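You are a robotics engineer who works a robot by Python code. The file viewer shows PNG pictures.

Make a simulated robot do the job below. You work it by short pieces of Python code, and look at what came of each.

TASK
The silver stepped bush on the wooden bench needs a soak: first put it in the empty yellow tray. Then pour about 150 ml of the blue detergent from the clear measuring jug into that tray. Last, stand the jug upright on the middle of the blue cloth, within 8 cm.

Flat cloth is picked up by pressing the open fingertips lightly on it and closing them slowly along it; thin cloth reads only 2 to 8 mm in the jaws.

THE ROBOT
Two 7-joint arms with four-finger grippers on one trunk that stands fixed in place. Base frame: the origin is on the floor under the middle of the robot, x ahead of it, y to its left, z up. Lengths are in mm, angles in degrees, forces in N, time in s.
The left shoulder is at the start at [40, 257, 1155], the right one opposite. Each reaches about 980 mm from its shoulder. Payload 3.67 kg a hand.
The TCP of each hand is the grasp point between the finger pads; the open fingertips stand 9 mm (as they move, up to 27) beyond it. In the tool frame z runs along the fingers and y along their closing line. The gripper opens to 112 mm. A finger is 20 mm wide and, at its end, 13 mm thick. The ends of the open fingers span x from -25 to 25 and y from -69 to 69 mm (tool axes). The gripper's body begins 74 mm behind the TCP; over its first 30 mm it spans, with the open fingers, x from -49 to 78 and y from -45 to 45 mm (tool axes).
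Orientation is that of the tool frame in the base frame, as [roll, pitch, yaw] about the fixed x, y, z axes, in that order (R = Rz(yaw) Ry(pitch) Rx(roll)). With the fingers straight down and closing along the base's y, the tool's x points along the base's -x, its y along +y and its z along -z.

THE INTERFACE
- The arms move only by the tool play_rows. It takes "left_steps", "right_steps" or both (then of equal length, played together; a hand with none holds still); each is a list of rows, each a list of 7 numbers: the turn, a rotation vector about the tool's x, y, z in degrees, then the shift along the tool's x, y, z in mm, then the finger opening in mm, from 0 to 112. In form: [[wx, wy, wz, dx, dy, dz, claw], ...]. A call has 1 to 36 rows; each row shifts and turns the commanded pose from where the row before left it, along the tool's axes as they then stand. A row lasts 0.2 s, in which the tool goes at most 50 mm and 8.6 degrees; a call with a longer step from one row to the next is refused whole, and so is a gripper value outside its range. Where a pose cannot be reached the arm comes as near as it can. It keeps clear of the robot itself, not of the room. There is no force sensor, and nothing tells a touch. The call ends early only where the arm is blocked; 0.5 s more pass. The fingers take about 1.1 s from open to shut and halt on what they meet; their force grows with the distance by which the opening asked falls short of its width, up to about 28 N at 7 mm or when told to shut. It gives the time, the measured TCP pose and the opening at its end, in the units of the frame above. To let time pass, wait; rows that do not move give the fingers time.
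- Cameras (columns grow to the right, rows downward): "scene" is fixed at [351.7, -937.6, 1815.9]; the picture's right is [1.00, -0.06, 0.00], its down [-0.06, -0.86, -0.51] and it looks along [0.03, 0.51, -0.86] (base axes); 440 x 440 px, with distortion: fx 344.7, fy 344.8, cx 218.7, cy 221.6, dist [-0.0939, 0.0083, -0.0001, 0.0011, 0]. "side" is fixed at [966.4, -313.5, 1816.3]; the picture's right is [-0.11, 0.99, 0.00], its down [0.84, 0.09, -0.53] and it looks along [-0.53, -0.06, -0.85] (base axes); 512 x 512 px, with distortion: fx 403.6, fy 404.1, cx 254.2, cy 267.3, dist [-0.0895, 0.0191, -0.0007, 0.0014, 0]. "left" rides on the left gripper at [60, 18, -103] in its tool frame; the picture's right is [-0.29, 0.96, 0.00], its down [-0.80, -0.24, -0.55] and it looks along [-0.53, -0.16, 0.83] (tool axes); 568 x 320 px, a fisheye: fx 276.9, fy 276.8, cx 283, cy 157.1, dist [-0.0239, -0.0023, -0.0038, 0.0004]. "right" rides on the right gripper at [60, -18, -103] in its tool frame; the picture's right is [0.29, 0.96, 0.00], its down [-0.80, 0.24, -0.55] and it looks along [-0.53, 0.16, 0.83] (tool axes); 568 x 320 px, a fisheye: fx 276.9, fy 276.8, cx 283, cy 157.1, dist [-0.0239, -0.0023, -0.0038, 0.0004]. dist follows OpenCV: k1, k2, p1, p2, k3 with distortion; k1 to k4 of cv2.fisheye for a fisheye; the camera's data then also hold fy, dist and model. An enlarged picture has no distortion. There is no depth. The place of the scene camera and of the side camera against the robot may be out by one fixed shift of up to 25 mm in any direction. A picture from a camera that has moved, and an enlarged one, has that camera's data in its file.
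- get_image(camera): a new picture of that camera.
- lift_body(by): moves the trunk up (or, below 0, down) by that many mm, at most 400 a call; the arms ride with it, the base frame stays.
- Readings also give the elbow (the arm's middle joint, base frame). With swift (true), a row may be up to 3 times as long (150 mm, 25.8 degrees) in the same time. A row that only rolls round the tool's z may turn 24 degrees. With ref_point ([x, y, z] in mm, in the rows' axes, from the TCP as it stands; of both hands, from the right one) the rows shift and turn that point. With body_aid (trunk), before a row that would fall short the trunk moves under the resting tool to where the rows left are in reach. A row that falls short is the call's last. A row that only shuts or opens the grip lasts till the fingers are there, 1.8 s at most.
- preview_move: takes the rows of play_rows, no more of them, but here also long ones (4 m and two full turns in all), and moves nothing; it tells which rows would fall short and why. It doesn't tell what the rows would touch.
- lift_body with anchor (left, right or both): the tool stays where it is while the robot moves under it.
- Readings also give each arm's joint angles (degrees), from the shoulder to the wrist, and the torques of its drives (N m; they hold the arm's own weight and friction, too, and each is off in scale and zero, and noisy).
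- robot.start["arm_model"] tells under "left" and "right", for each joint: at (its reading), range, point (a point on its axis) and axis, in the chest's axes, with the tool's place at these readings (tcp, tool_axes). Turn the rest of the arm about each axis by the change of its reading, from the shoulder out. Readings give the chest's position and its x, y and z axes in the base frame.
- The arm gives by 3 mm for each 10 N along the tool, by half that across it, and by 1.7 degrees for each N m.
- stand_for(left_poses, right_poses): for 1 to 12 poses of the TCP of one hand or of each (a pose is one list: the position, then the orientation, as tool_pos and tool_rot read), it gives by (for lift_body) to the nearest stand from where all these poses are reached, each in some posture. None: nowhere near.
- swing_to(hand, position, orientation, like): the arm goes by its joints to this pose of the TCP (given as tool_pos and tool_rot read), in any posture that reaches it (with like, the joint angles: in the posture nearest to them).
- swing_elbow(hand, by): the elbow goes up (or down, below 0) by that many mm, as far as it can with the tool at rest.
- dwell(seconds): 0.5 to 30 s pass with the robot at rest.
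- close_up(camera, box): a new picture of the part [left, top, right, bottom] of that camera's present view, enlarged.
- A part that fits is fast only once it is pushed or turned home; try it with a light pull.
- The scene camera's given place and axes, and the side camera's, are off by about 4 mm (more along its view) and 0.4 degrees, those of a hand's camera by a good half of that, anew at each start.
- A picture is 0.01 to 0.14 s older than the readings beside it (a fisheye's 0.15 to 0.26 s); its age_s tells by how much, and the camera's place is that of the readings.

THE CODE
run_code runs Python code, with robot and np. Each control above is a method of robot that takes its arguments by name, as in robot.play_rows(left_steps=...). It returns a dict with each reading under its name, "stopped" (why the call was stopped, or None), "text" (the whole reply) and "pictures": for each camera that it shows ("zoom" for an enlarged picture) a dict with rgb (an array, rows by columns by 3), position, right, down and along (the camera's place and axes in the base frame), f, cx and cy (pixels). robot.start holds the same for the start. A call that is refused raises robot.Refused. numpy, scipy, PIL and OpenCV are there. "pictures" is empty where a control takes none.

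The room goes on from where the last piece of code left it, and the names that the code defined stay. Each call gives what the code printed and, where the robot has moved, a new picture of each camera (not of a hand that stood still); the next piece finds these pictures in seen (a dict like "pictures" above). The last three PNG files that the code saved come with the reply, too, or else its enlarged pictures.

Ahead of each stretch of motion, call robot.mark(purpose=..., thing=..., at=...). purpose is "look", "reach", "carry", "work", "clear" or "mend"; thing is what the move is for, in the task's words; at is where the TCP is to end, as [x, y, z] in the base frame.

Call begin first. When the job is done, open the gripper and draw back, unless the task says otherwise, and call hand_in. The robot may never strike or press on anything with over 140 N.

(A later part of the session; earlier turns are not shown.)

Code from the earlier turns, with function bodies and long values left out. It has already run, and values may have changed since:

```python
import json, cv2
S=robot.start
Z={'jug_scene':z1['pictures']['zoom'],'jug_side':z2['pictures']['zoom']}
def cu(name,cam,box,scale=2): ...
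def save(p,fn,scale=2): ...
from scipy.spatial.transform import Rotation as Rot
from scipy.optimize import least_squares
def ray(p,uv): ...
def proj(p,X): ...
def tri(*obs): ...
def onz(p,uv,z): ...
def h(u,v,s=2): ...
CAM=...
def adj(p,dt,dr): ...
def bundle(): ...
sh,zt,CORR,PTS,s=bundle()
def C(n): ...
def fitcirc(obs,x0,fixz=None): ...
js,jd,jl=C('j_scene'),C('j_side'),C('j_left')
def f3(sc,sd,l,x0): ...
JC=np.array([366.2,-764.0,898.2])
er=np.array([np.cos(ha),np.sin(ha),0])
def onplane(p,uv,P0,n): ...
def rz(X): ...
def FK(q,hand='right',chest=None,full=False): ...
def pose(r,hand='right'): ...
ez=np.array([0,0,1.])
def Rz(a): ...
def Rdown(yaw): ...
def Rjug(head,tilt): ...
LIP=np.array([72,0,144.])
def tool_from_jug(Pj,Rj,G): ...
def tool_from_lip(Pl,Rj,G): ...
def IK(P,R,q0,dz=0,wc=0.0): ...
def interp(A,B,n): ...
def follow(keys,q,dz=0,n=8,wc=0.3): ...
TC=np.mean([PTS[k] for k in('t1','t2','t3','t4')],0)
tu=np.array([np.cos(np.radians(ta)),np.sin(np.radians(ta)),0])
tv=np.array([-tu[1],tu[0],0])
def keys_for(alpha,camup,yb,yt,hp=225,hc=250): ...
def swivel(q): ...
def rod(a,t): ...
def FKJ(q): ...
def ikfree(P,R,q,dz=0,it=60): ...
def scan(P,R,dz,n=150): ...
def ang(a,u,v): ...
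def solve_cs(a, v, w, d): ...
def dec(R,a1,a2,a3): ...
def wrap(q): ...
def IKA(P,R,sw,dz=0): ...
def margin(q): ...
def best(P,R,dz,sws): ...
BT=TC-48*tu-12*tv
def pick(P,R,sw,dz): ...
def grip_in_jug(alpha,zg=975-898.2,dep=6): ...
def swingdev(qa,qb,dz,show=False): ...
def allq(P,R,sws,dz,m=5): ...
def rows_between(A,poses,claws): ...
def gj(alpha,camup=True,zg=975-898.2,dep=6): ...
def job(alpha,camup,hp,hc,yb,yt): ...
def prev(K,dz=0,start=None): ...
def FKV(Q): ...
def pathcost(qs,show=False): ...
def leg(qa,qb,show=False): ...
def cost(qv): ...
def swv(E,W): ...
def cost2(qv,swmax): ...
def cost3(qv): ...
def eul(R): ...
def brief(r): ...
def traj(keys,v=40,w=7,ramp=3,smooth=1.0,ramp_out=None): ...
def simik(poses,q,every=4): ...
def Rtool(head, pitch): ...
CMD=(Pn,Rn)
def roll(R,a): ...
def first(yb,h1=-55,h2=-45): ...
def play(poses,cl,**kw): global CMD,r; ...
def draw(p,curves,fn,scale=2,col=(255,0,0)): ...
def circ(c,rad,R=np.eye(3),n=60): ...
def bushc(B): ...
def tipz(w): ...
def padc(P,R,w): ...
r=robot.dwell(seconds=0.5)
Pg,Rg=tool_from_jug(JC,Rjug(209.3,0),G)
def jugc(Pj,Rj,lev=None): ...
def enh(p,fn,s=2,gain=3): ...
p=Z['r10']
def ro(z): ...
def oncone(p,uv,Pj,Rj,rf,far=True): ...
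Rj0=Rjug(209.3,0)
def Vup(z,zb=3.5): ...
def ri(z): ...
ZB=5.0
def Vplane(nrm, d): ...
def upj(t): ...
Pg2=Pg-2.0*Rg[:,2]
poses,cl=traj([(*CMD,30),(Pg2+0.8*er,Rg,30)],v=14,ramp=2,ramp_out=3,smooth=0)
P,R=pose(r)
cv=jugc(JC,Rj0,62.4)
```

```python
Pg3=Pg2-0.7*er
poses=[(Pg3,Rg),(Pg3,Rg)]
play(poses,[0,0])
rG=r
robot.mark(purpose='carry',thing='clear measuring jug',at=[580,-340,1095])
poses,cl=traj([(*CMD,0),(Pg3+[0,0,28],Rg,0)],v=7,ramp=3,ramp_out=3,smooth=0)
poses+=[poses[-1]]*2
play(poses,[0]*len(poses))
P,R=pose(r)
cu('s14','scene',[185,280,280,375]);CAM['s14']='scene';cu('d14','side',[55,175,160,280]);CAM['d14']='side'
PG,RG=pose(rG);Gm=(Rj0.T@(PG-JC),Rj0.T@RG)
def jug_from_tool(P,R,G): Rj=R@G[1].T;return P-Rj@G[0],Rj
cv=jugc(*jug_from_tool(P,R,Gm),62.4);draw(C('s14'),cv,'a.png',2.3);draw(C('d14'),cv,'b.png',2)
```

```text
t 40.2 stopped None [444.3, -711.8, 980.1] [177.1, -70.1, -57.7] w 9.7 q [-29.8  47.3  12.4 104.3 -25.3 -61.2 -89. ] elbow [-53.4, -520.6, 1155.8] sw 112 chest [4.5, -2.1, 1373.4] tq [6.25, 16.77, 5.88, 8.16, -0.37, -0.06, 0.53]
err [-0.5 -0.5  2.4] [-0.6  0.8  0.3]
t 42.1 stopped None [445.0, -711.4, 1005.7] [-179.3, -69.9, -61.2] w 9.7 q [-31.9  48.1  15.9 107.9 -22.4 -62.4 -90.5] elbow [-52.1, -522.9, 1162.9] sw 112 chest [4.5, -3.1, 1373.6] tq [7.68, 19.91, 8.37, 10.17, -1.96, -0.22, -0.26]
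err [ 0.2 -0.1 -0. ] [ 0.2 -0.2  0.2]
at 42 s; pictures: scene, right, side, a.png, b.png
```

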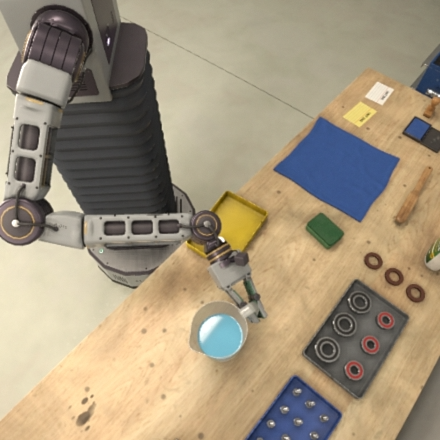

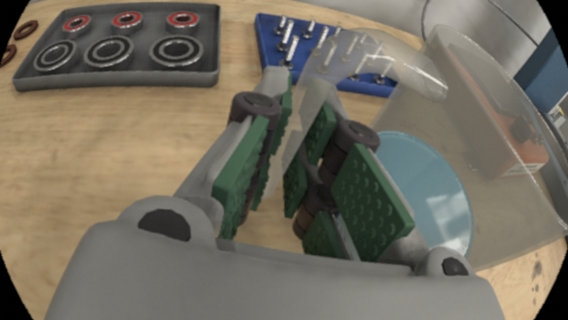

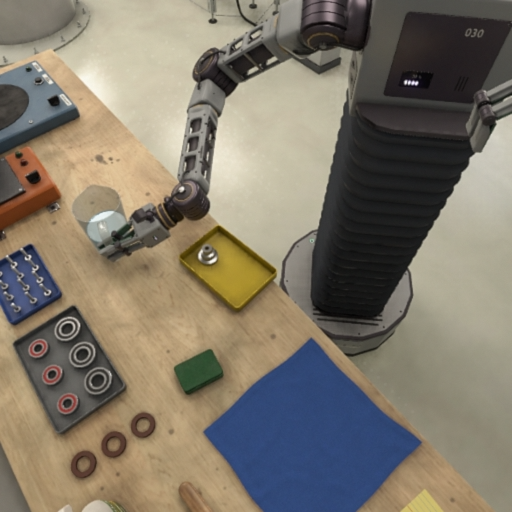

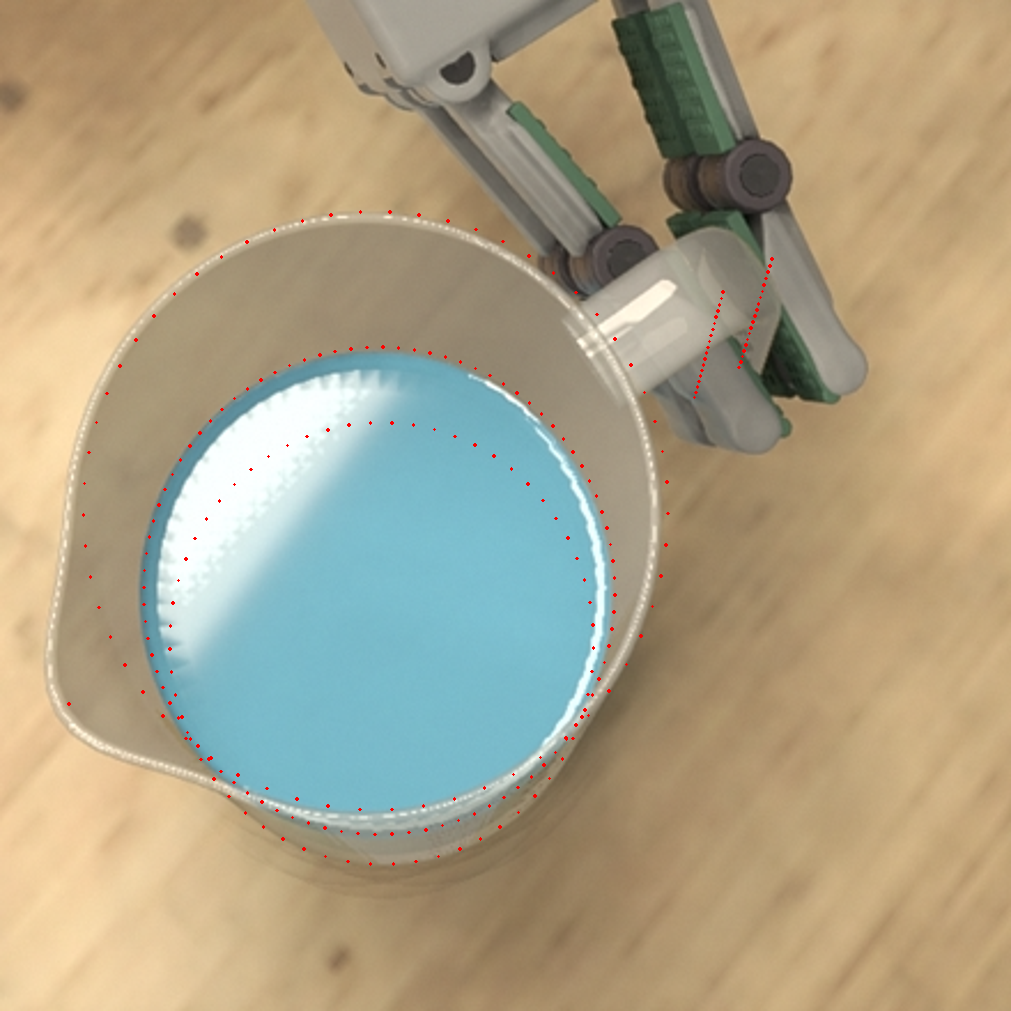

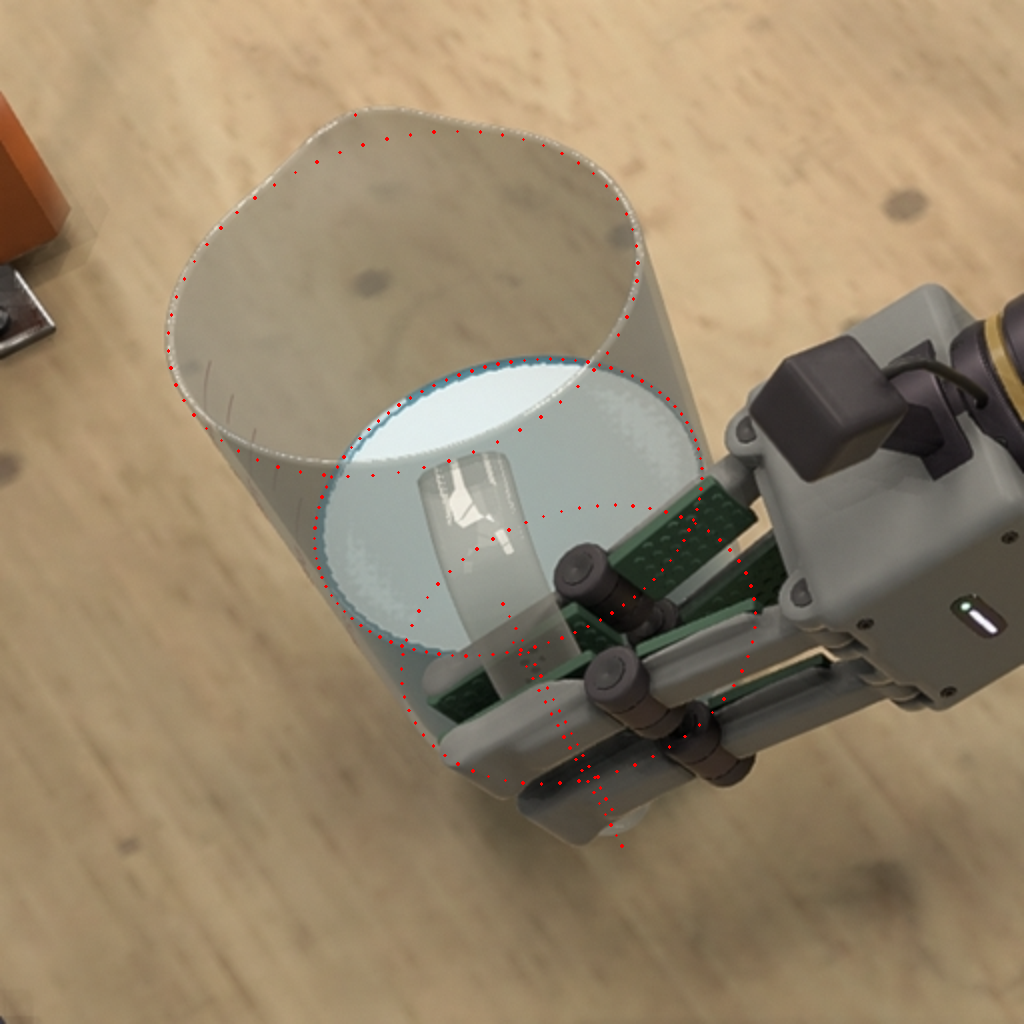

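```python
from scipy.ndimage import map_coordinates
def ridge_img(p,s=1.0):
    g=p['rgb'].astype(float).mean(2);return cv2.GaussianBlur(g,(0,0),s)-cv2.GaussianBlur(g,(0,0),s*3.5)
def normals(p,X,T):
    uv=proj(p,X);t=proj(p,X+T*0.5)-uv;t/=np.linalg.norm(t,axis=1)[:,None]+1e-9;return uv,np.c_[t[:,1],-t[:,0]]
def search(img,uv,nv,rad,along=2):
    ts=np.arange(-rad,rad+.01,.25);tv_=np.c_[-nv[:,1],nv[:,0]];prof=0
    for a in range(-along,along+1):
        Pq=uv[:,None,:]+a*tv_[:,None,:]+ts[None,:,None]*nv[:,None,:];prof=prof+map_coordinates(img,[Pq[...,1],Pq[...,0]],order=1,cval=0)
    prof/=2*along+1;k=prof.argmax(1);return ts[k],prof.max(1)
PH=np.radians(np.arange(-180,180,3.))
def rimpts(par,ph=PH):
    s_,wd,dr,pw=par;b=np.exp(-np.abs(ph/np.radians(wd))**pw)
    return np.c_[(59+s_*b)*np.cos(ph),(59+s_*b)*np.sin(ph),145.2-dr*b]
def fitrim(pics,Pj,Rj,par,freepar=False,rads=(10,5,3),thr=3,prior=None):
    for rad in rads:
        X=Pj+rimpts(par)@Rj.T;T=(rimpts(par,PH+.01)-rimpts(par))@Rj.T;T/=np.linalg.norm(T,axis=1)[:,None];obs=[]
        for p in pics:
            uv,nv=normals(p,X,T);t,sc=search(ridge_img(p),uv,nv,rad);ok=(sc>thr)&(np.abs(t)<rad-.3);obs.append((p,uv+t[:,None]*nv,nv,ok))
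        c0=Pj+Rj@[0,0,145]
        def ap(x):
            R_=Rot.from_rotvec(np.radians(x[3:6])).as_matrix()@Rj;return c0+x[:3]-R_@[0,0,145],R_,(par+x[6:] if freepar else par)
        def res(x):
            P_,R_,pa=ap(x);X=P_+rimpts(pa)@R_.T
            return np.concatenate([(((proj(p,X)-u)*nv).sum(1))[ok] for p,u,nv,ok in obs]+[x*0.02])
        s_=least_squares(res,np.zeros(10 if freepar else 6),loss='cauchy',f_scale=.5);Pj,Rj,par=ap(s_.x)
    return Pj,Rj,par,np.median(np.abs(s_.fun)),[int(o[3].sum()) for o in obs]
def jinfo(Pj,Rj):
    u=Rj[:,2];sp=Rj[:,0];hd=np.degrees(np.arctan2(Rj[1,1],Rj[0,1]))-90;sd=np.array([np.cos(np.radians(hd)),np.sin(np.radians(hd)),0])
    return 'base %s head %.1f tilt %.2f side %.2f lip %s'%(Pj,hd%360,np.degrees(np.arctan2(u@sd,u[2])),np.degrees(np.arcsin(Rj[2,1])),Pj+Rj@LIP)
Pj,Rj,RPAR,med,n=fitrim([js,jd],JC,Rj0,np.array([13,18,0,2.]),True,(10,6,3,2));print(jinfo(Pj,Rj),RPAR,med,n)
Pj0m,Rj0m=Pj,Rj
print(jinfo(*fitrim([C('s13'),C('d13')],Pj,Rj,RPAR)[:2]))
Pj,Rj,_,med,n=fitrim([C('s14'),C('d14')],*jug_from_tool(P,R,Gm),RPAR);print(jinfo(Pj,Rj),med,n)
def jugc2(Pj,Rj): return [Pj+c@Rj.T for c in (circ([0,0,0],50.3),rimpts(RPAR))]
draw(C('s14'),jugc2(Pj,Rj),'a.png',2.3);draw(C('d14'),jugc2(Pj,Rj),'b.png',2)
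```

```text
base [ 366.7 -762.3  899.2] head 209.3 tilt 0.59 side -0.43 lip [ 303.1 -799.2 1042.5] [11.5 17.  -0.4  2. ] 0.3187680074243937 [119, 91]
base [ 366.4 -762.3  899.4] head 209.2 tilt 0.52 side -0.47 lip [ 303.  -799.1 1042.7]
base [ 368.4 -760.3  922.5] head 209.3 tilt 3.02 side -0.76 lip [ 300.  -800.9 1062.5] 0.30245805073892107 [117, 108]
at 42 s; pictures: a.png, b.png
```

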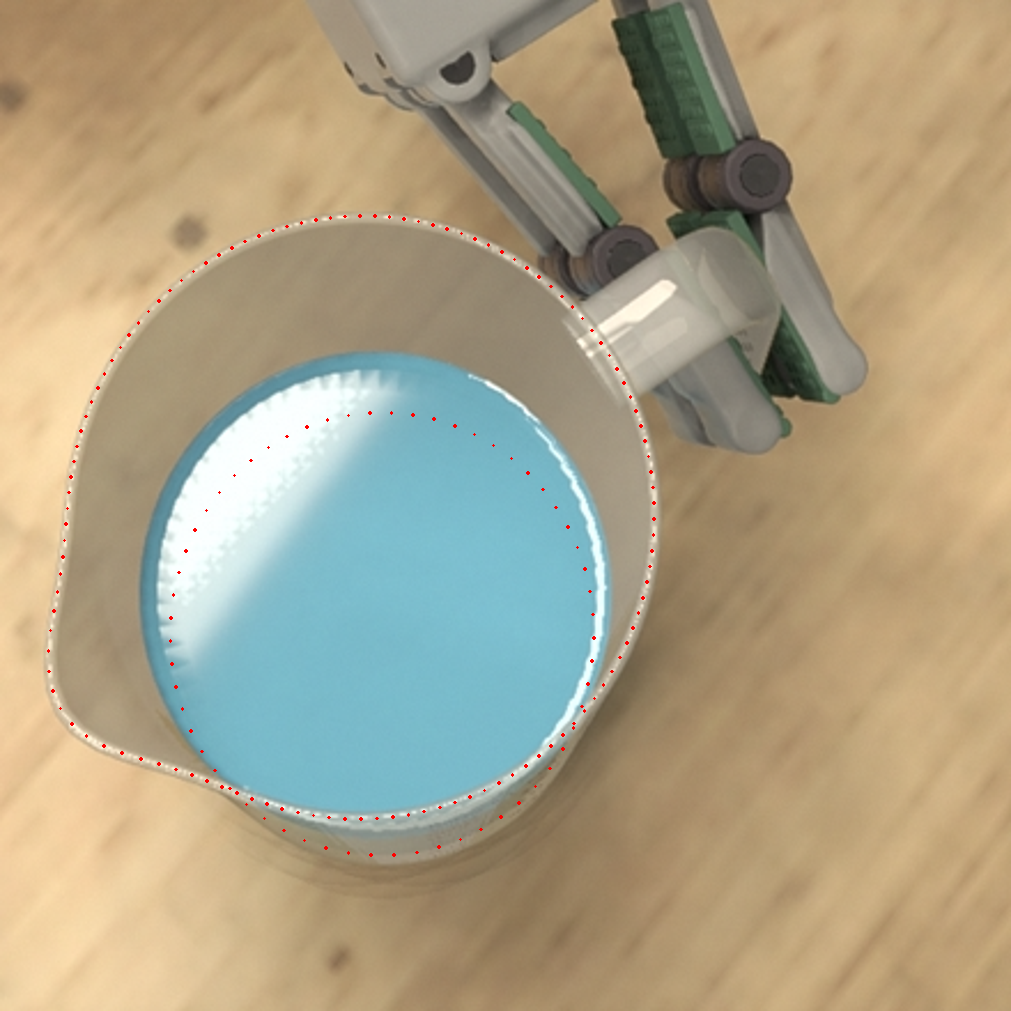

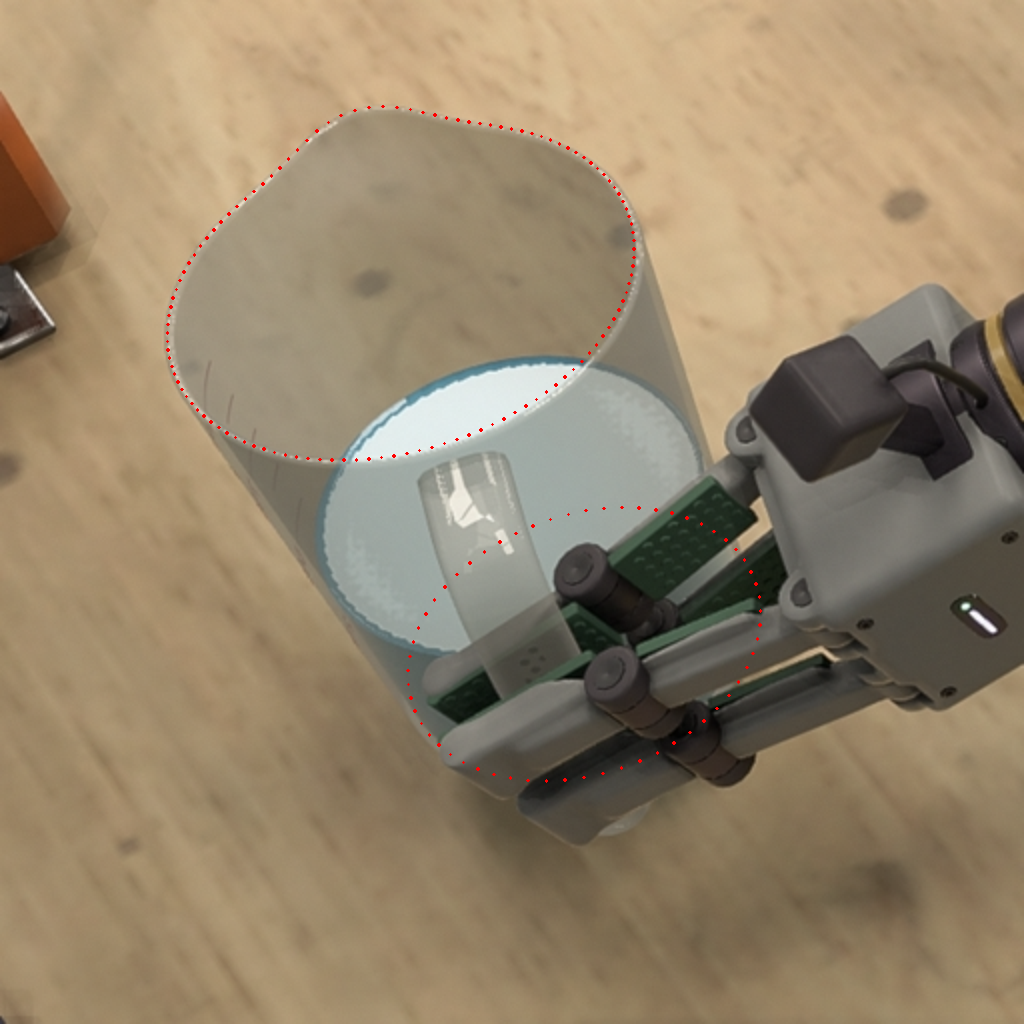

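```python
Rb=Rj0m.T@Rj0  # fit bias at rest
Rja=Rj@Rb;Pja=Pj+Rj@[0,0,145]-Rja@[0,0,145]+(JC+Rj0@[0,0,145]-(Pj0m+Rj0m@[0,0,145]))
print(jinfo(Pja,Rja))
Gc=(Rja.T@(CMD[0]-Pja),Rja.T@CMD[1])
LIP=np.array([70.5,0,145.])
ph=np.radians(np.arange(0,360,6));zz=np.linspace(0,145,30)
JS=np.array([[(ro(z)+11.5*np.exp(-(((a+np.pi)%(2*np.pi)-np.pi)/np.radians(17))**2)*max(0,(z-100)/45)**2)*np.cos(a),ro(z)*np.sin(a),z] for z in zz for a in ph]+[[-95,0,z] for z in np.linspace(28,140,10)])
BTm=np.r_[BT[:2],902]
rimP=np.array([TC+u*tu+v*tv for u in np.linspace(-109,109,60) for v in(-73,73)]+[TC+u*tu+v*tv for u in(-109,109) for v in np.linspace(-73,73,40)]);rimP[:,2]=928
bushP=np.vstack(bushc(BTm))
from scipy.spatial import cKDTree
kr,kb=cKDTree(rimP),cKDTree(bushP)
def clear(Pj,Rj):
    X=Pj+JS@Rj.T;return kr.query(X)[0].min(),kb.query(X)[0].min(),X[:,2].min()-898
HP=211
L0=TC+30*tu-12*tv
def lipz(t):
    for z in np.arange(980,1150,1.):
        Rq=Rjug(HP,t);c=clear(np.r_[L0[:2],z]-Rq@LIP,Rq)
        if c[0]>=15 and c[2]>=20 and c[1]>20: 
            X=np.r_[L0[:2],z]-Rq@LIP+JS@Rq.T
            ins=(np.abs((X-TC)@tu)<109)&(np.abs((X-TC)@tv)<73)
            if X[ins,2].min()>940: return z
print([(t,lipz(t)) for t in (20,30,40,45,50,55,60)])
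print('sponge',tri((adj(S['pictures']['scene'],*CORR['scene']),(324,228)),(adj(S['pictures']['side'],*CORR['side']),(198,370))))
```

```text
base [ 367.9 -762.   921.4] head 209.3 tilt 2.42 side -0.33 lip [ 300.2 -800.9 1062.2]
[(20, np.float64(1071.0)), (30, np.float64(1059.0)), (40, np.float64(1028.0)), (45, np.float64(1012.0)), (50, np.float64(998.0)), (55, np.float64(987.0)), (60, np.float64(980.0))]
sponge (array([ 694. , -466.1,  925.1]), [2.3, 2.3])
at 42 s; pictures: none, as the robot has not moved
```

```python
def lipk(xy,z,hd,t,*sp): return (np.r_[np.array(xy)[:2],z].astype(float),Rjug(hd,t),0,*sp)
def totool(lp): return [tool_from_lip(Pl,Rq,Gc) for Pl,Rq in lp]
LCUR=(Pja+Rja@LIP,Rja,0)
lp,_=traj([LCUR,lipk([318,-745],1112,209.5,4),lipk([405,-520],1106,211,16),lipk(L0+[-3,-12,0],1066,HP,32),lipk(L0,1019,HP,45,14,2.2)],v=26,w=3,ramp=4,ramp_out=4,smooth=1.5)
for Pl,Rq in lp: print(np.round(Pl),'%.1f'%np.degrees(np.arccos(Rq[2,2])),np.round(clear(Pl-Rq@LIP,Rq)))
poses=totool(lp)
rest=totool([lipk(L0,1000,HP,54)[:2],lipk(L0,997,HP,62)[:2],lipk(L0,1060,HP,35)[:2]])
print(len(poses),robot.preview_move(right_steps=rows_between(CMD,poses+rest,[0]*40))['text'])
simik(poses+rest,np.array(r['right_joint angles']),4);
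```

```text
[ 302. -798. 1065.] 2.5 [139. 196.  23.]
[ 304. -791. 1071.] 2.7 [131. 190.  29.]
[ 308. -779. 1080.] 3.1 [119. 178.  38.]
[ 313. -762. 1092.] 3.6 [104. 163.  50.]
[ 320. -742. 1102.] 4.4 [ 86. 146.  61.]
[ 328. -720. 1107.] 5.4 [ 70. 128.  67.]
[ 337. -697. 1110.] 6.6 [ 57. 108.  70.]
[ 346. -674. 1110.] 7.8 [49. 86. 71.]
[ 355. -650. 1109.] 9.1 [47. 67. 71.]
[ 364. -626. 1109.] 10.3 [44. 52. 72.]
[ 373. -603. 1108.] 11.6 [43. 41. 72.]
[ 382. -579. 1107.] 12.9 [43. 36. 73.]
[ 391. -556. 1106.] 14.3 [43. 37. 73.]
[ 399. -535. 1104.] 16.1 [42. 45. 72.]
[ 407. -516. 1100.] 18.2 [40. 58. 70.]
[ 413. -498. 1094.] 20.7 [38. 73. 67.]
[ 419. -483. 1087.] 23.4 [35. 86. 64.]
[ 424. -468. 1080.] 26.3 [32. 99. 61.]
[ 429. -455. 1073.] 29.1 [ 29. 109.  58.]
[ 433. -445. 1065.] 31.7 [ 26. 115.  54.]
[ 435. -439. 1058.] 34.1 [ 21. 118.  51.]
[ 437. -435. 1050.] 36.4 [ 18. 116.  47.]
[ 437. -432. 1042.] 38.6 [ 18. 110.  43.]
[ 438. -430. 1035.] 40.7 [ 19. 105.  40.]
[ 438. -428. 1028.] 42.6 [ 20. 101.  37.]
[ 439. -427. 1023.] 43.9 [20. 98. 34.]
[ 439. -426. 1020.] 44.7 [21. 96. 33.]
[ 439. -426. 1019.] 45.0 [21. 95. 33.]
28 every row is in reach
3 [ 458. -673. 1038.] [-29.  48.  14. 113. -21. -68. -93.] sw 116 err 0.0 [ -43. -525. 1159.]
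7 [ 492. -581. 1068.] [-18.  46.   3. 120. -25. -79. -94.] sw 125 err 0.0 [  -5. -509. 1130.]
11 [ 530. -484. 1081.] [ -5.  38. -10. 120. -32. -87. -94.] sw 137 err 0.0 [  49. -467. 1089.]
15 [ 562. -401. 1092.] [  4.  29. -20. 118. -40. -90. -90.] sw 147 err 0.0 [  93. -418. 1063.]
19 [ 579. -349. 1097.] [  7.  23. -24. 116. -45. -88. -81.] sw 153 err 0.0 [ 109. -384. 1050.]
23 [ 578. -338. 1094.] [  5.  22. -24. 116. -48. -85. -72.] sw 154 err 0.0 [  98. -378. 1046.]
27 [ 575. -336. 1091.] [  3.  22. -24. 117. -49. -83. -67.] sw 155 err 0.0 [  89. -379. 1045.]
30 [ 583. -331. 1102.] [  8.  21. -25. 115. -47. -88. -79.] sw 155 err 0.0 [ 114. -372. 1047.]
at 42 s; pictures: scene, side
```

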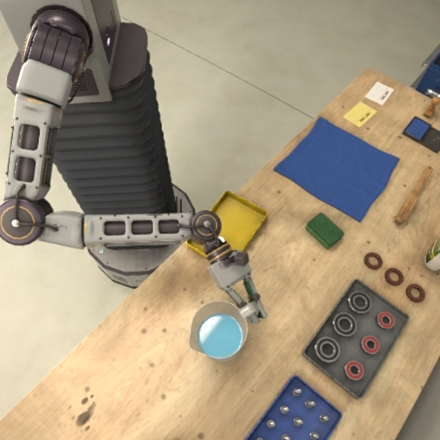

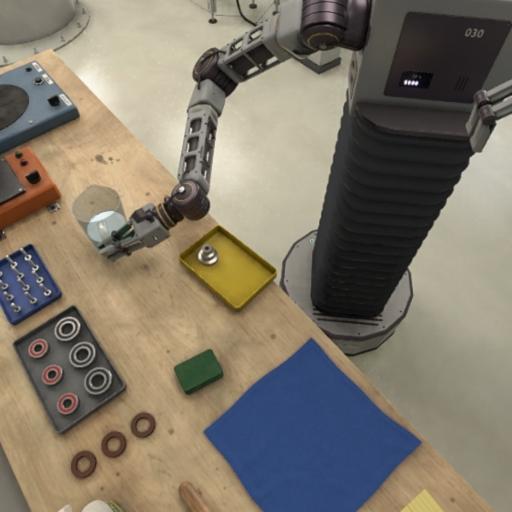

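```python
cu('r15','right',[365,60,485,200]);full15=robot.get_image(camera='right')['pictures']['right'];r15=r;J15=(Pja,Rja)
robot.mark(purpose='carry',thing='clear measuring jug',at=poses[-1][0].tolist())
play(poses,[0]*len(poses));LCUR=(*lp[-1],0)
def boxfor(cam,X,pad=6):
    p=adj(S['pictures'][cam],*CORR[cam]);uv=proj(p,X);a,b=uv.min(0)-pad,uv.max(0)+pad;c=(a+b)/2;s_=(b-a).max()/2
    return [int(c[0]-s_),int(c[1]-s_),int(c[0]+s_),int(c[1]+s_)]
def look(tag):
    Pj,Rj=jug_from_tool(*CMD,Gc);X=Pj+JS@Rj.T
    for k,cam in (('s','scene'),('d','side')):
        cu(k+tag,cam,boxfor(cam,X));CAM[k+tag]=cam
    return Pj,Rj
Pj,Rj=look('16')
draw(C('s16'),jugc2(Pj,Rj),'a.png',2.3);draw(C('d16'),jugc2(Pj,Rj),'b.png',2)
```

```text
t 48.2 stopped None [575.8, -335.8, 1090.2] [-110.3, -44.0, -121.2] w 9.7 q [  3.3  22.8 -24.3 117.  -49.3 -84.1 -66.8] elbow [88.1, -380.9, 1048.1] sw 154 chest [6.8, -0.7, 1374.0] tq [17.12, 4.59, 3.18, 15.54, -1.91, 1.05, -0.08]
err [ 0.9  0.3 -0.4] [-0.   0.1 -0.2]
at 48 s; pictures: scene, right, side, a.png, b.png
```

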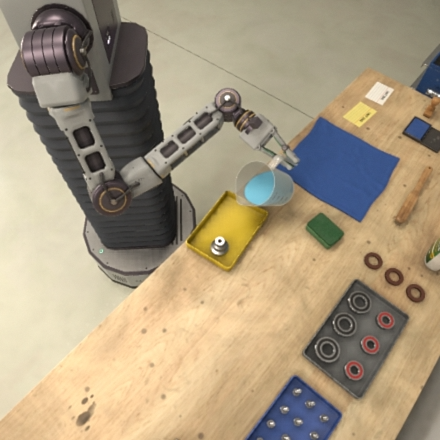

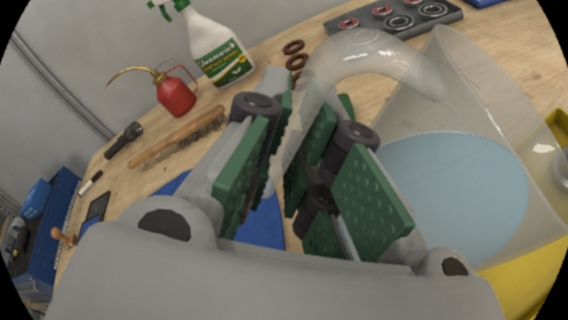

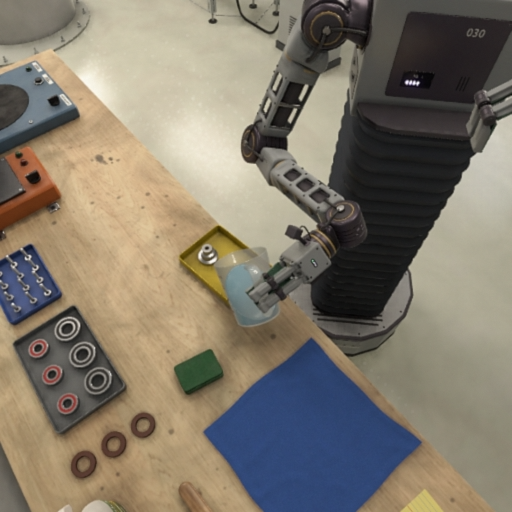

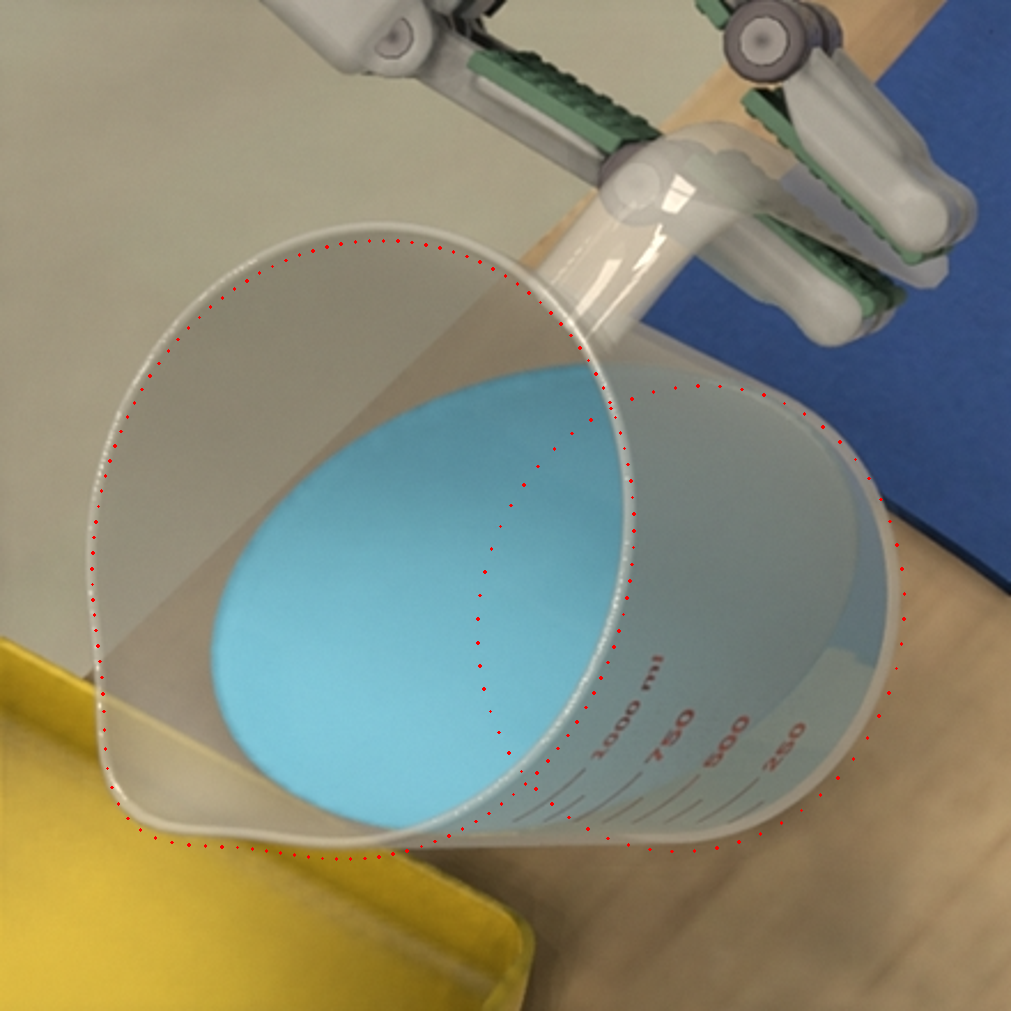

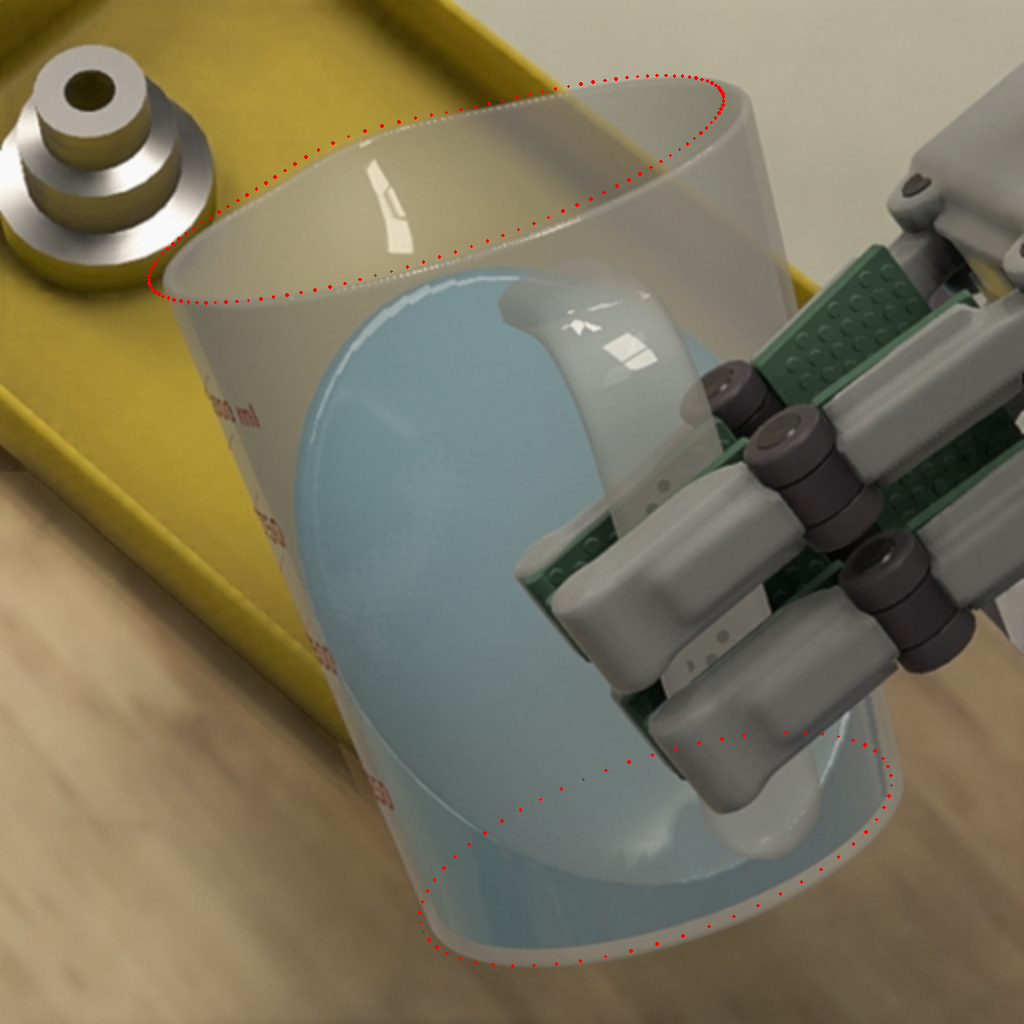

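```python
def contour(nrm,d,n=180):
    a=np.linspace(-np.pi,np.pi,n,endpoint=False);c=nrm[0]*np.cos(a)+nrm[1]*np.sin(a);r0=ri(0);k=ri(1)-ri(0)
    z=(d-r0*c)/(nrm[2]+k*c);X=np.c_[ri(z)*np.cos(a),ri(z)*np.sin(a),z];low=z<ZB
    # below the floor: slide onto the floor chord
    nh=nrm[:2]/np.linalg.norm(nrm[:2]);off=(d-nrm[2]*ZB)/np.linalg.norm(nrm[:2])
    X[low,:2]+=np.outer(off-X[low,:2]@nh,nh);X[low,2]=ZB
    return X,a,low
def blue(p,s=1.0):
    im=p['rgb'].astype(float);return cv2.GaussianBlur((im[...,2]-im[...,0]),(0,0),s)
def fitliq(pics,Pj,Rj,V0,rads=(12,5,3),free=True,thr=1.5,zmax=112):
    from scipy.optimize import brentq
    n0=Rj.T@ez;d0=brentq(lambda d:Vplane(n0,d)-V0,-60,160);x=np.array([0,0,d0-n0@[0,0,55]])
    def pl(x):
        n=Rot.from_rotvec(np.radians([x[0],x[1],0])).as_matrix()@n0;return n,x[2]+n@[0,0,55]
    for rad in rads:
        Xj,a,low=contour(*pl(x));X=Pj+Xj@Rj.T;T=np.roll(X,-1,0)-np.roll(X,1,0);T/=np.linalg.norm(T,axis=1)[:,None]+1e-9;obs=[]
        for p in pics:
            uv,nv=normals(p,X,T);nv*=np.sign(((uv.mean(0)-uv)*nv).sum(1))[:,None];b=blue(p)
            ts=np.arange(-rad-1,rad+1.01,.25);prof=0;tv_=np.c_[-nv[:,1],nv[:,0]]
            for al in(-1,0,1):
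                Q=uv[:,None]+al*tv_[:,None]+ts[None,:,None]*nv[:,None];prof=prof+map_coordinates(b,[Q[...,1],Q[...,0]],order=1,mode='nearest')/3
            gr=(prof[:,8:]-prof[:,:-8])/2;k=gr.argmax(1);t=ts[4:-4][k];ok=(gr.max(1)>thr)&(np.abs(t)<rad-.3)&(Xj[:,2]<zmax)
            obs.append((p,uv+t[:,None]*nv,nv,ok))
        def res(x):
            X=Pj+contour(*pl(x))[0]@Rj.T
            return np.concatenate([(((proj(p,X)-u)*nv).sum(1))[ok] for p,u,nv,ok in obs]+[x[:2]*(0.5 if free else 100)])
        s_=least_squares(res,x,loss='cauchy',f_scale=.5);x=s_.x
    n,d=pl(x);return Vplane(n,d),n,d,x,np.median(np.abs(s_.fun)),[int(o[3].sum()) for o in obs]
def measure(tag,Pj,Rj,V0,show=True):
    pics=[C('s'+tag),C('d'+tag)]
    Pj,Rj,_,med,n=fitrim(pics,Pj,Rj,RPAR,rads=(14,8,4,3));print(jinfo(Pj,Rj),'%.2f'%med,n)
    for nm,pp,fr in (('both fixed',pics,False),('scene',pics[:1],False),('side',pics[1:],False),('both free',pics,True)):
        V,nn,d,x,med,cnt=fitliq(pp,Pj,Rj,V0,free=fr);print('  ',nm,'V %.0f'%V,'dn',np.round(x[:2],2),'slope %.2f'%np.degrees(np.arccos(nn[2])),'head over lip %.1f'%(d-nn@LIP),'%.2f'%med,cnt)
    if show:
        cv=jugc2(Pj,Rj)+[Pj+contour(nn,d,120)[0]@Rj.T];draw(pics[0],cv,'a.png',2.3);draw(pics[1],cv,'b.png',2)
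    return Pj,Rj,V
Z['s00']=Z['j_scene'];Z['d00']=Z['j_side'];CAM.update(s00='scene',d00='side')
measure('00',JC,Rj0,450,False);measure('14',Pja,Rja,450,False)
J16=measure('16',Pj+[0,3,0],Rj,450)
```

```text
base [ 366.9 -762.5  899.2] head 209.3 tilt 0.64 side -0.32 lip [ 304.4 -798.5 1043.4] 0.39 [117, 99]
   both fixed V 450 dn [ 0. -0.] slope 0.71 head over lip -82.0 1.23 [129, 178]
   scene V 437 dn [ 0. -0.] slope 0.71 head over lip -83.5 0.76 [132]
   side V 451 dn [ 0. -0.] slope 0.71 head over lip -82.0 1.00 [178]
   both free V 445 dn [ 0.7 -1. ] slope 1.92 head over lip -81.4 0.50 [133, 179]
base [ 368.4 -760.4  922.5] head 209.3 tilt 3.03 side -0.72 lip [ 301.2 -800.1 1063.5] 0.27 [117, 107]
   both fixed V 444 dn [ 0. -0.] slope 3.11 head over lip -79.7 1.01 [129, 105]
   scene V 425 dn [ 0. -0.] slope 3.11 head over lip -81.9 0.25 [123]
   side V 446 dn [0. 0.] slope 3.11 head over lip -79.5 0.67 [107]
   both free V 440 dn [ 1.7 -0.7] slope 4.40 head over lip -79.2 0.50 [127, 106]
base [ 569.6 -344.7  965.6] head 210.7 tilt 44.83 side 0.42 lip [ 438.5 -422.  1018.8] 0.25 [120, 85]
   both fixed V 451 dn [0. 0.] slope 44.83 head over lip -10.2 0.50 [105, 56]
   scene V 451 dn [-0.  0.] slope 44.83 head over lip -10.2 0.25 [105]
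   side V 448 dn [ 0. -0.] slope 44.83 head over lip -10.4 1.41 [57]
   both free V 459 dn [0.8 0.6] slope 44.20 head over lip -10.6 0.28 [101, 57]
at 48 s; pictures: a.png, b.png
```

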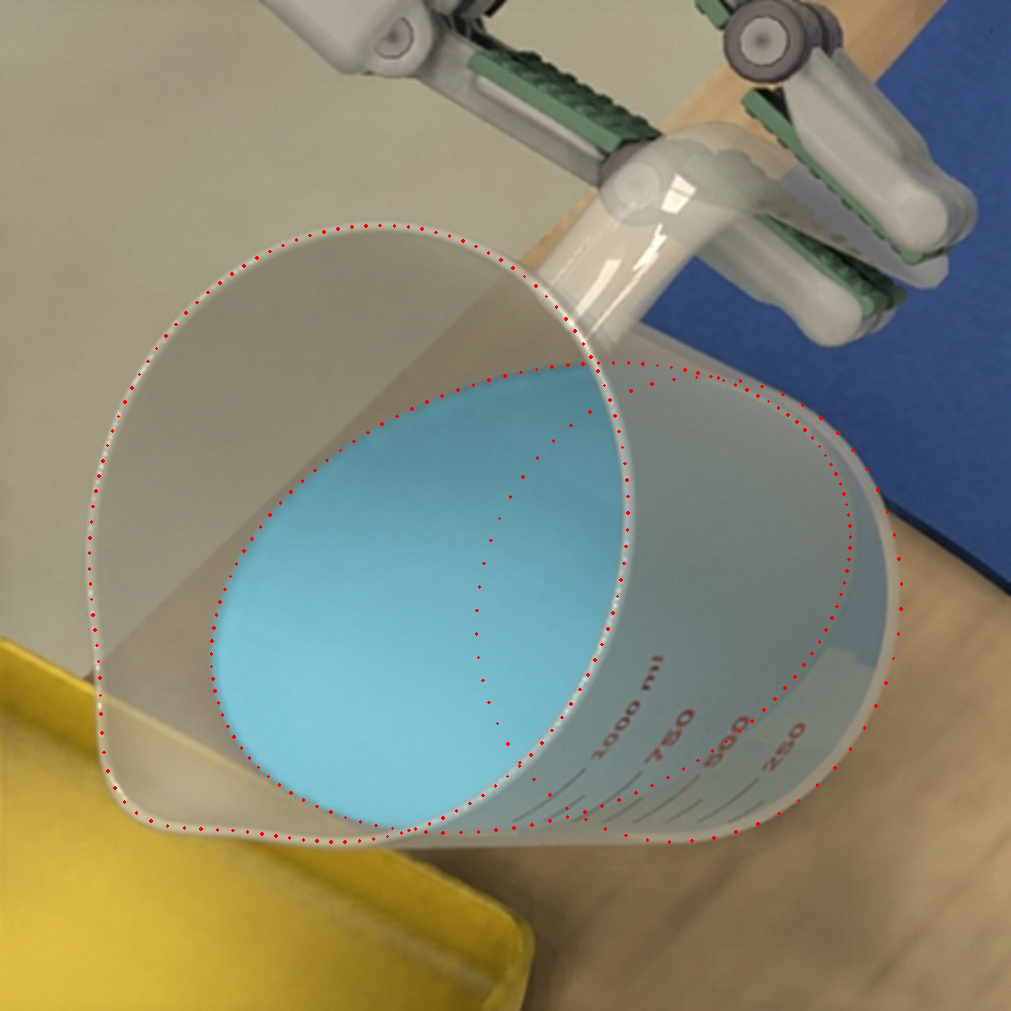

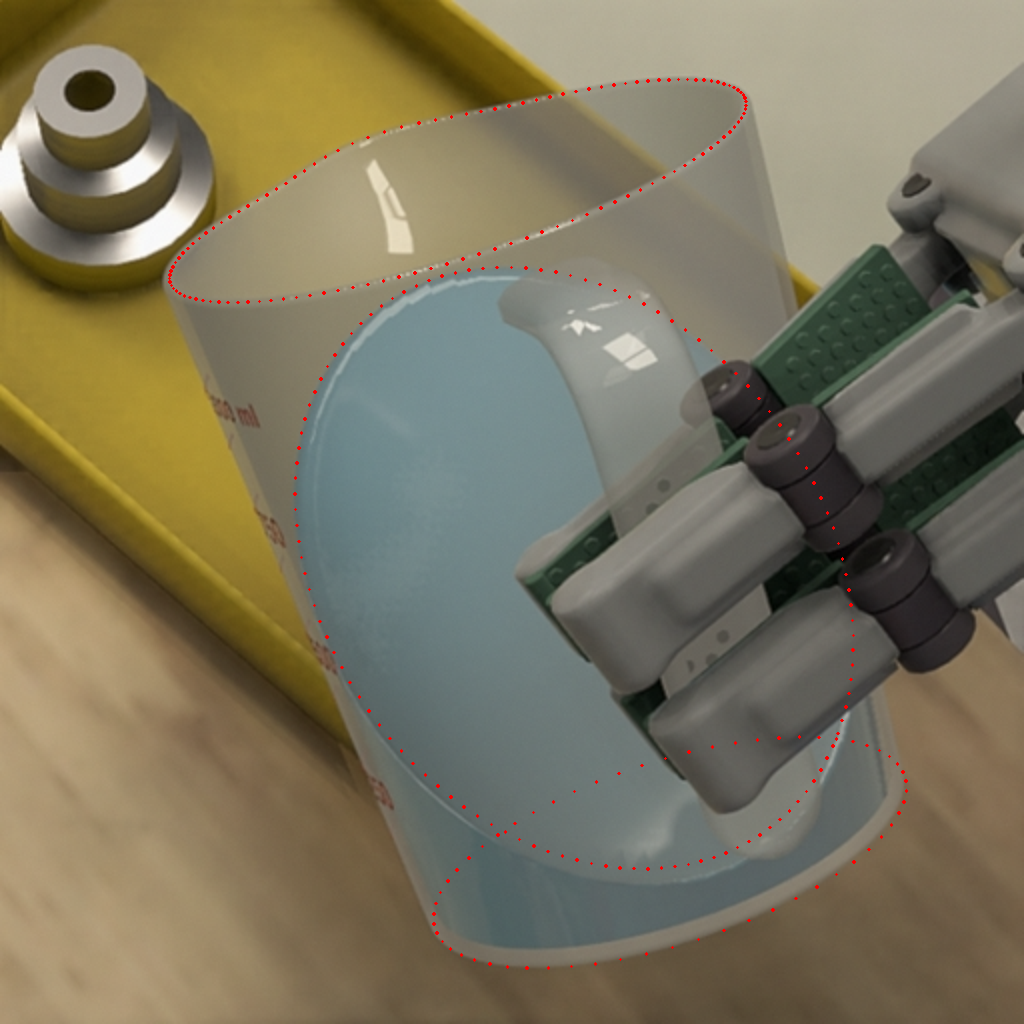

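```python
def lz(t): return np.interp(t,[30,35,40,45,50,55,60,65],[1072,1055,1036,1019,1007,1000,997,995])
def tiltrows(ts): 
    lp=[lipk(L0,lz(t),HP,t)[:2] for t in ts];return lp,totool(lp)
ts=[45.5,46.5,47.7,48.9,50,50.9,51.7,52.4,53.1,53.7,54.3,54.7,55,55,55,55,55,55]
lp,poses=tiltrows(ts)
print(np.round([clear(Pl-Rq@LIP,Rq) for Pl,Rq in lp[::4]]))
robot.mark(purpose='work',thing='blue detergent',at=poses[-1][0].tolist())
play(poses,[0]*len(poses));LCUR=(*lp[-1],0)
Pj,Rj=look('17');cu('t17','scene',[180,165,290,275])
```

```text
[[21. 94. 33.]
 [22. 87. 31.]
 [25. 84. 34.]
 [26. 82. 35.]
 [26. 82. 35.]]
t 51.8 stopped None [563.3, -343.2, 1099.2] [-104.7, -34.8, -124.6] w 9.7 q [ -1.   24.1 -22.  120.7 -50.8 -80.  -57.3] elbow [63.3, -388.9, 1051.1] sw 154 chest [6.6, -0.9, 1374.0] tq [15.05, 5.58, 3.23, 15.93, -1.86, 1.08, -0.03]
err [1.2 0.6 0.4] [0.2 0.1 0. ]
at 54 s; pictures: scene, right, side, 104_zoom.png, 105_zoom.png, 106_zoom.png
```

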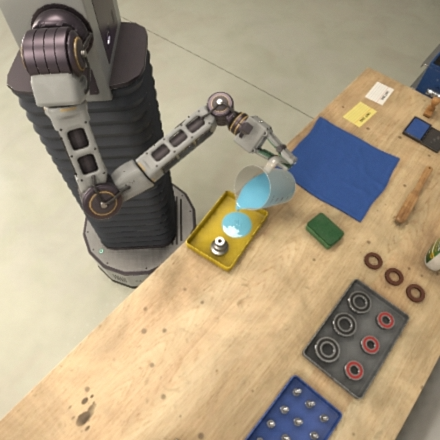

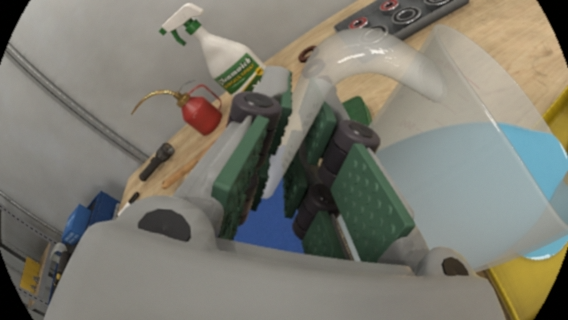

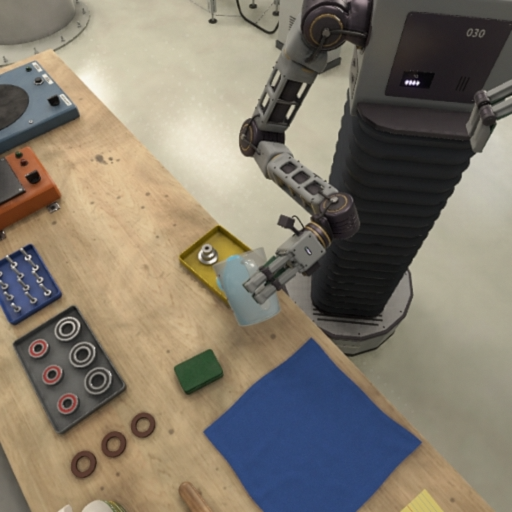

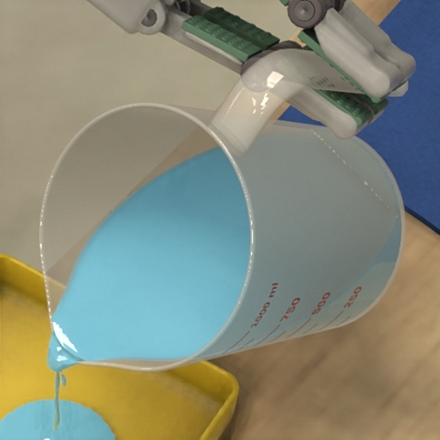

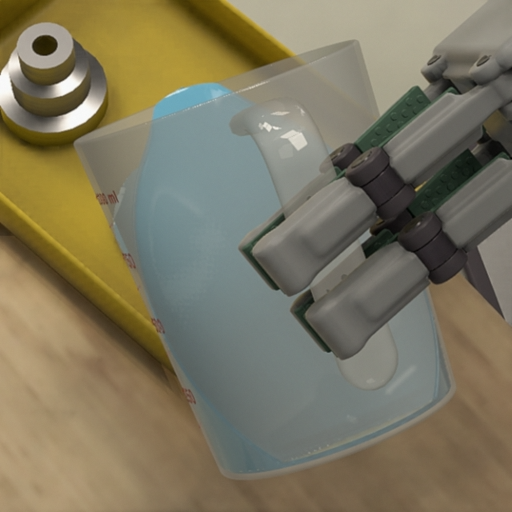

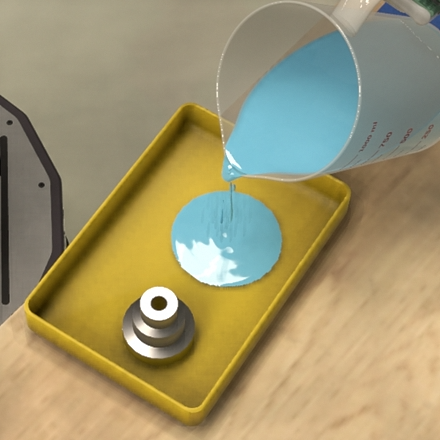

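```python
Pj,Rj=look('18');cu('t18','scene',[180,165,290,275])
J17=measure('17',Pj+[0,3,0],Rj,380,False)
J18=measure('18',Pj+[0,3,0],Rj,370)
save(Z['t18'],'c.png',2)
```

```text
base [ 575.8 -341.8  974.2] head 211.3 tilt 54.80 side 0.86 lip [ 439.6 -424.1 1000.1] 0.28 [116, 61]
   both fixed V 454 dn [0. 0.] slope 54.80 head over lip 7.9 0.50 [44, 49]
   scene V 453 dn [ 0. -0.] slope 54.80 head over lip 7.9 0.24 [45]
   side V 389 dn [-0.  0.] slope 54.80 head over lip 3.2 1.00 [26]
   both free V 411 dn [-5.9 -0.3] slope 55.39 head over lip 5.7 0.49 [61, 23]
base [ 576.  -340.9  977. ] head 211.7 tilt 55.61 side 0.64 lip [ 440.2 -424.4 1000.7] 0.38 [116, 75]
   both fixed V 425 dn [ 0. -0.] slope 55.62 head over lip 7.3 1.00 [34, 38]
   scene V 423 dn [ 0. -0.] slope 55.61 head over lip 7.1 0.75 [36]
   side V 426 dn [ 0. -0.] slope 55.61 head over lip 7.3 1.01 [38]
   both free V 410 dn [-0.4 -1.7] slope 57.36 head over lip 9.2 0.59 [45, 35]
at 59 s; pictures: a.png, b.png, c.png
```

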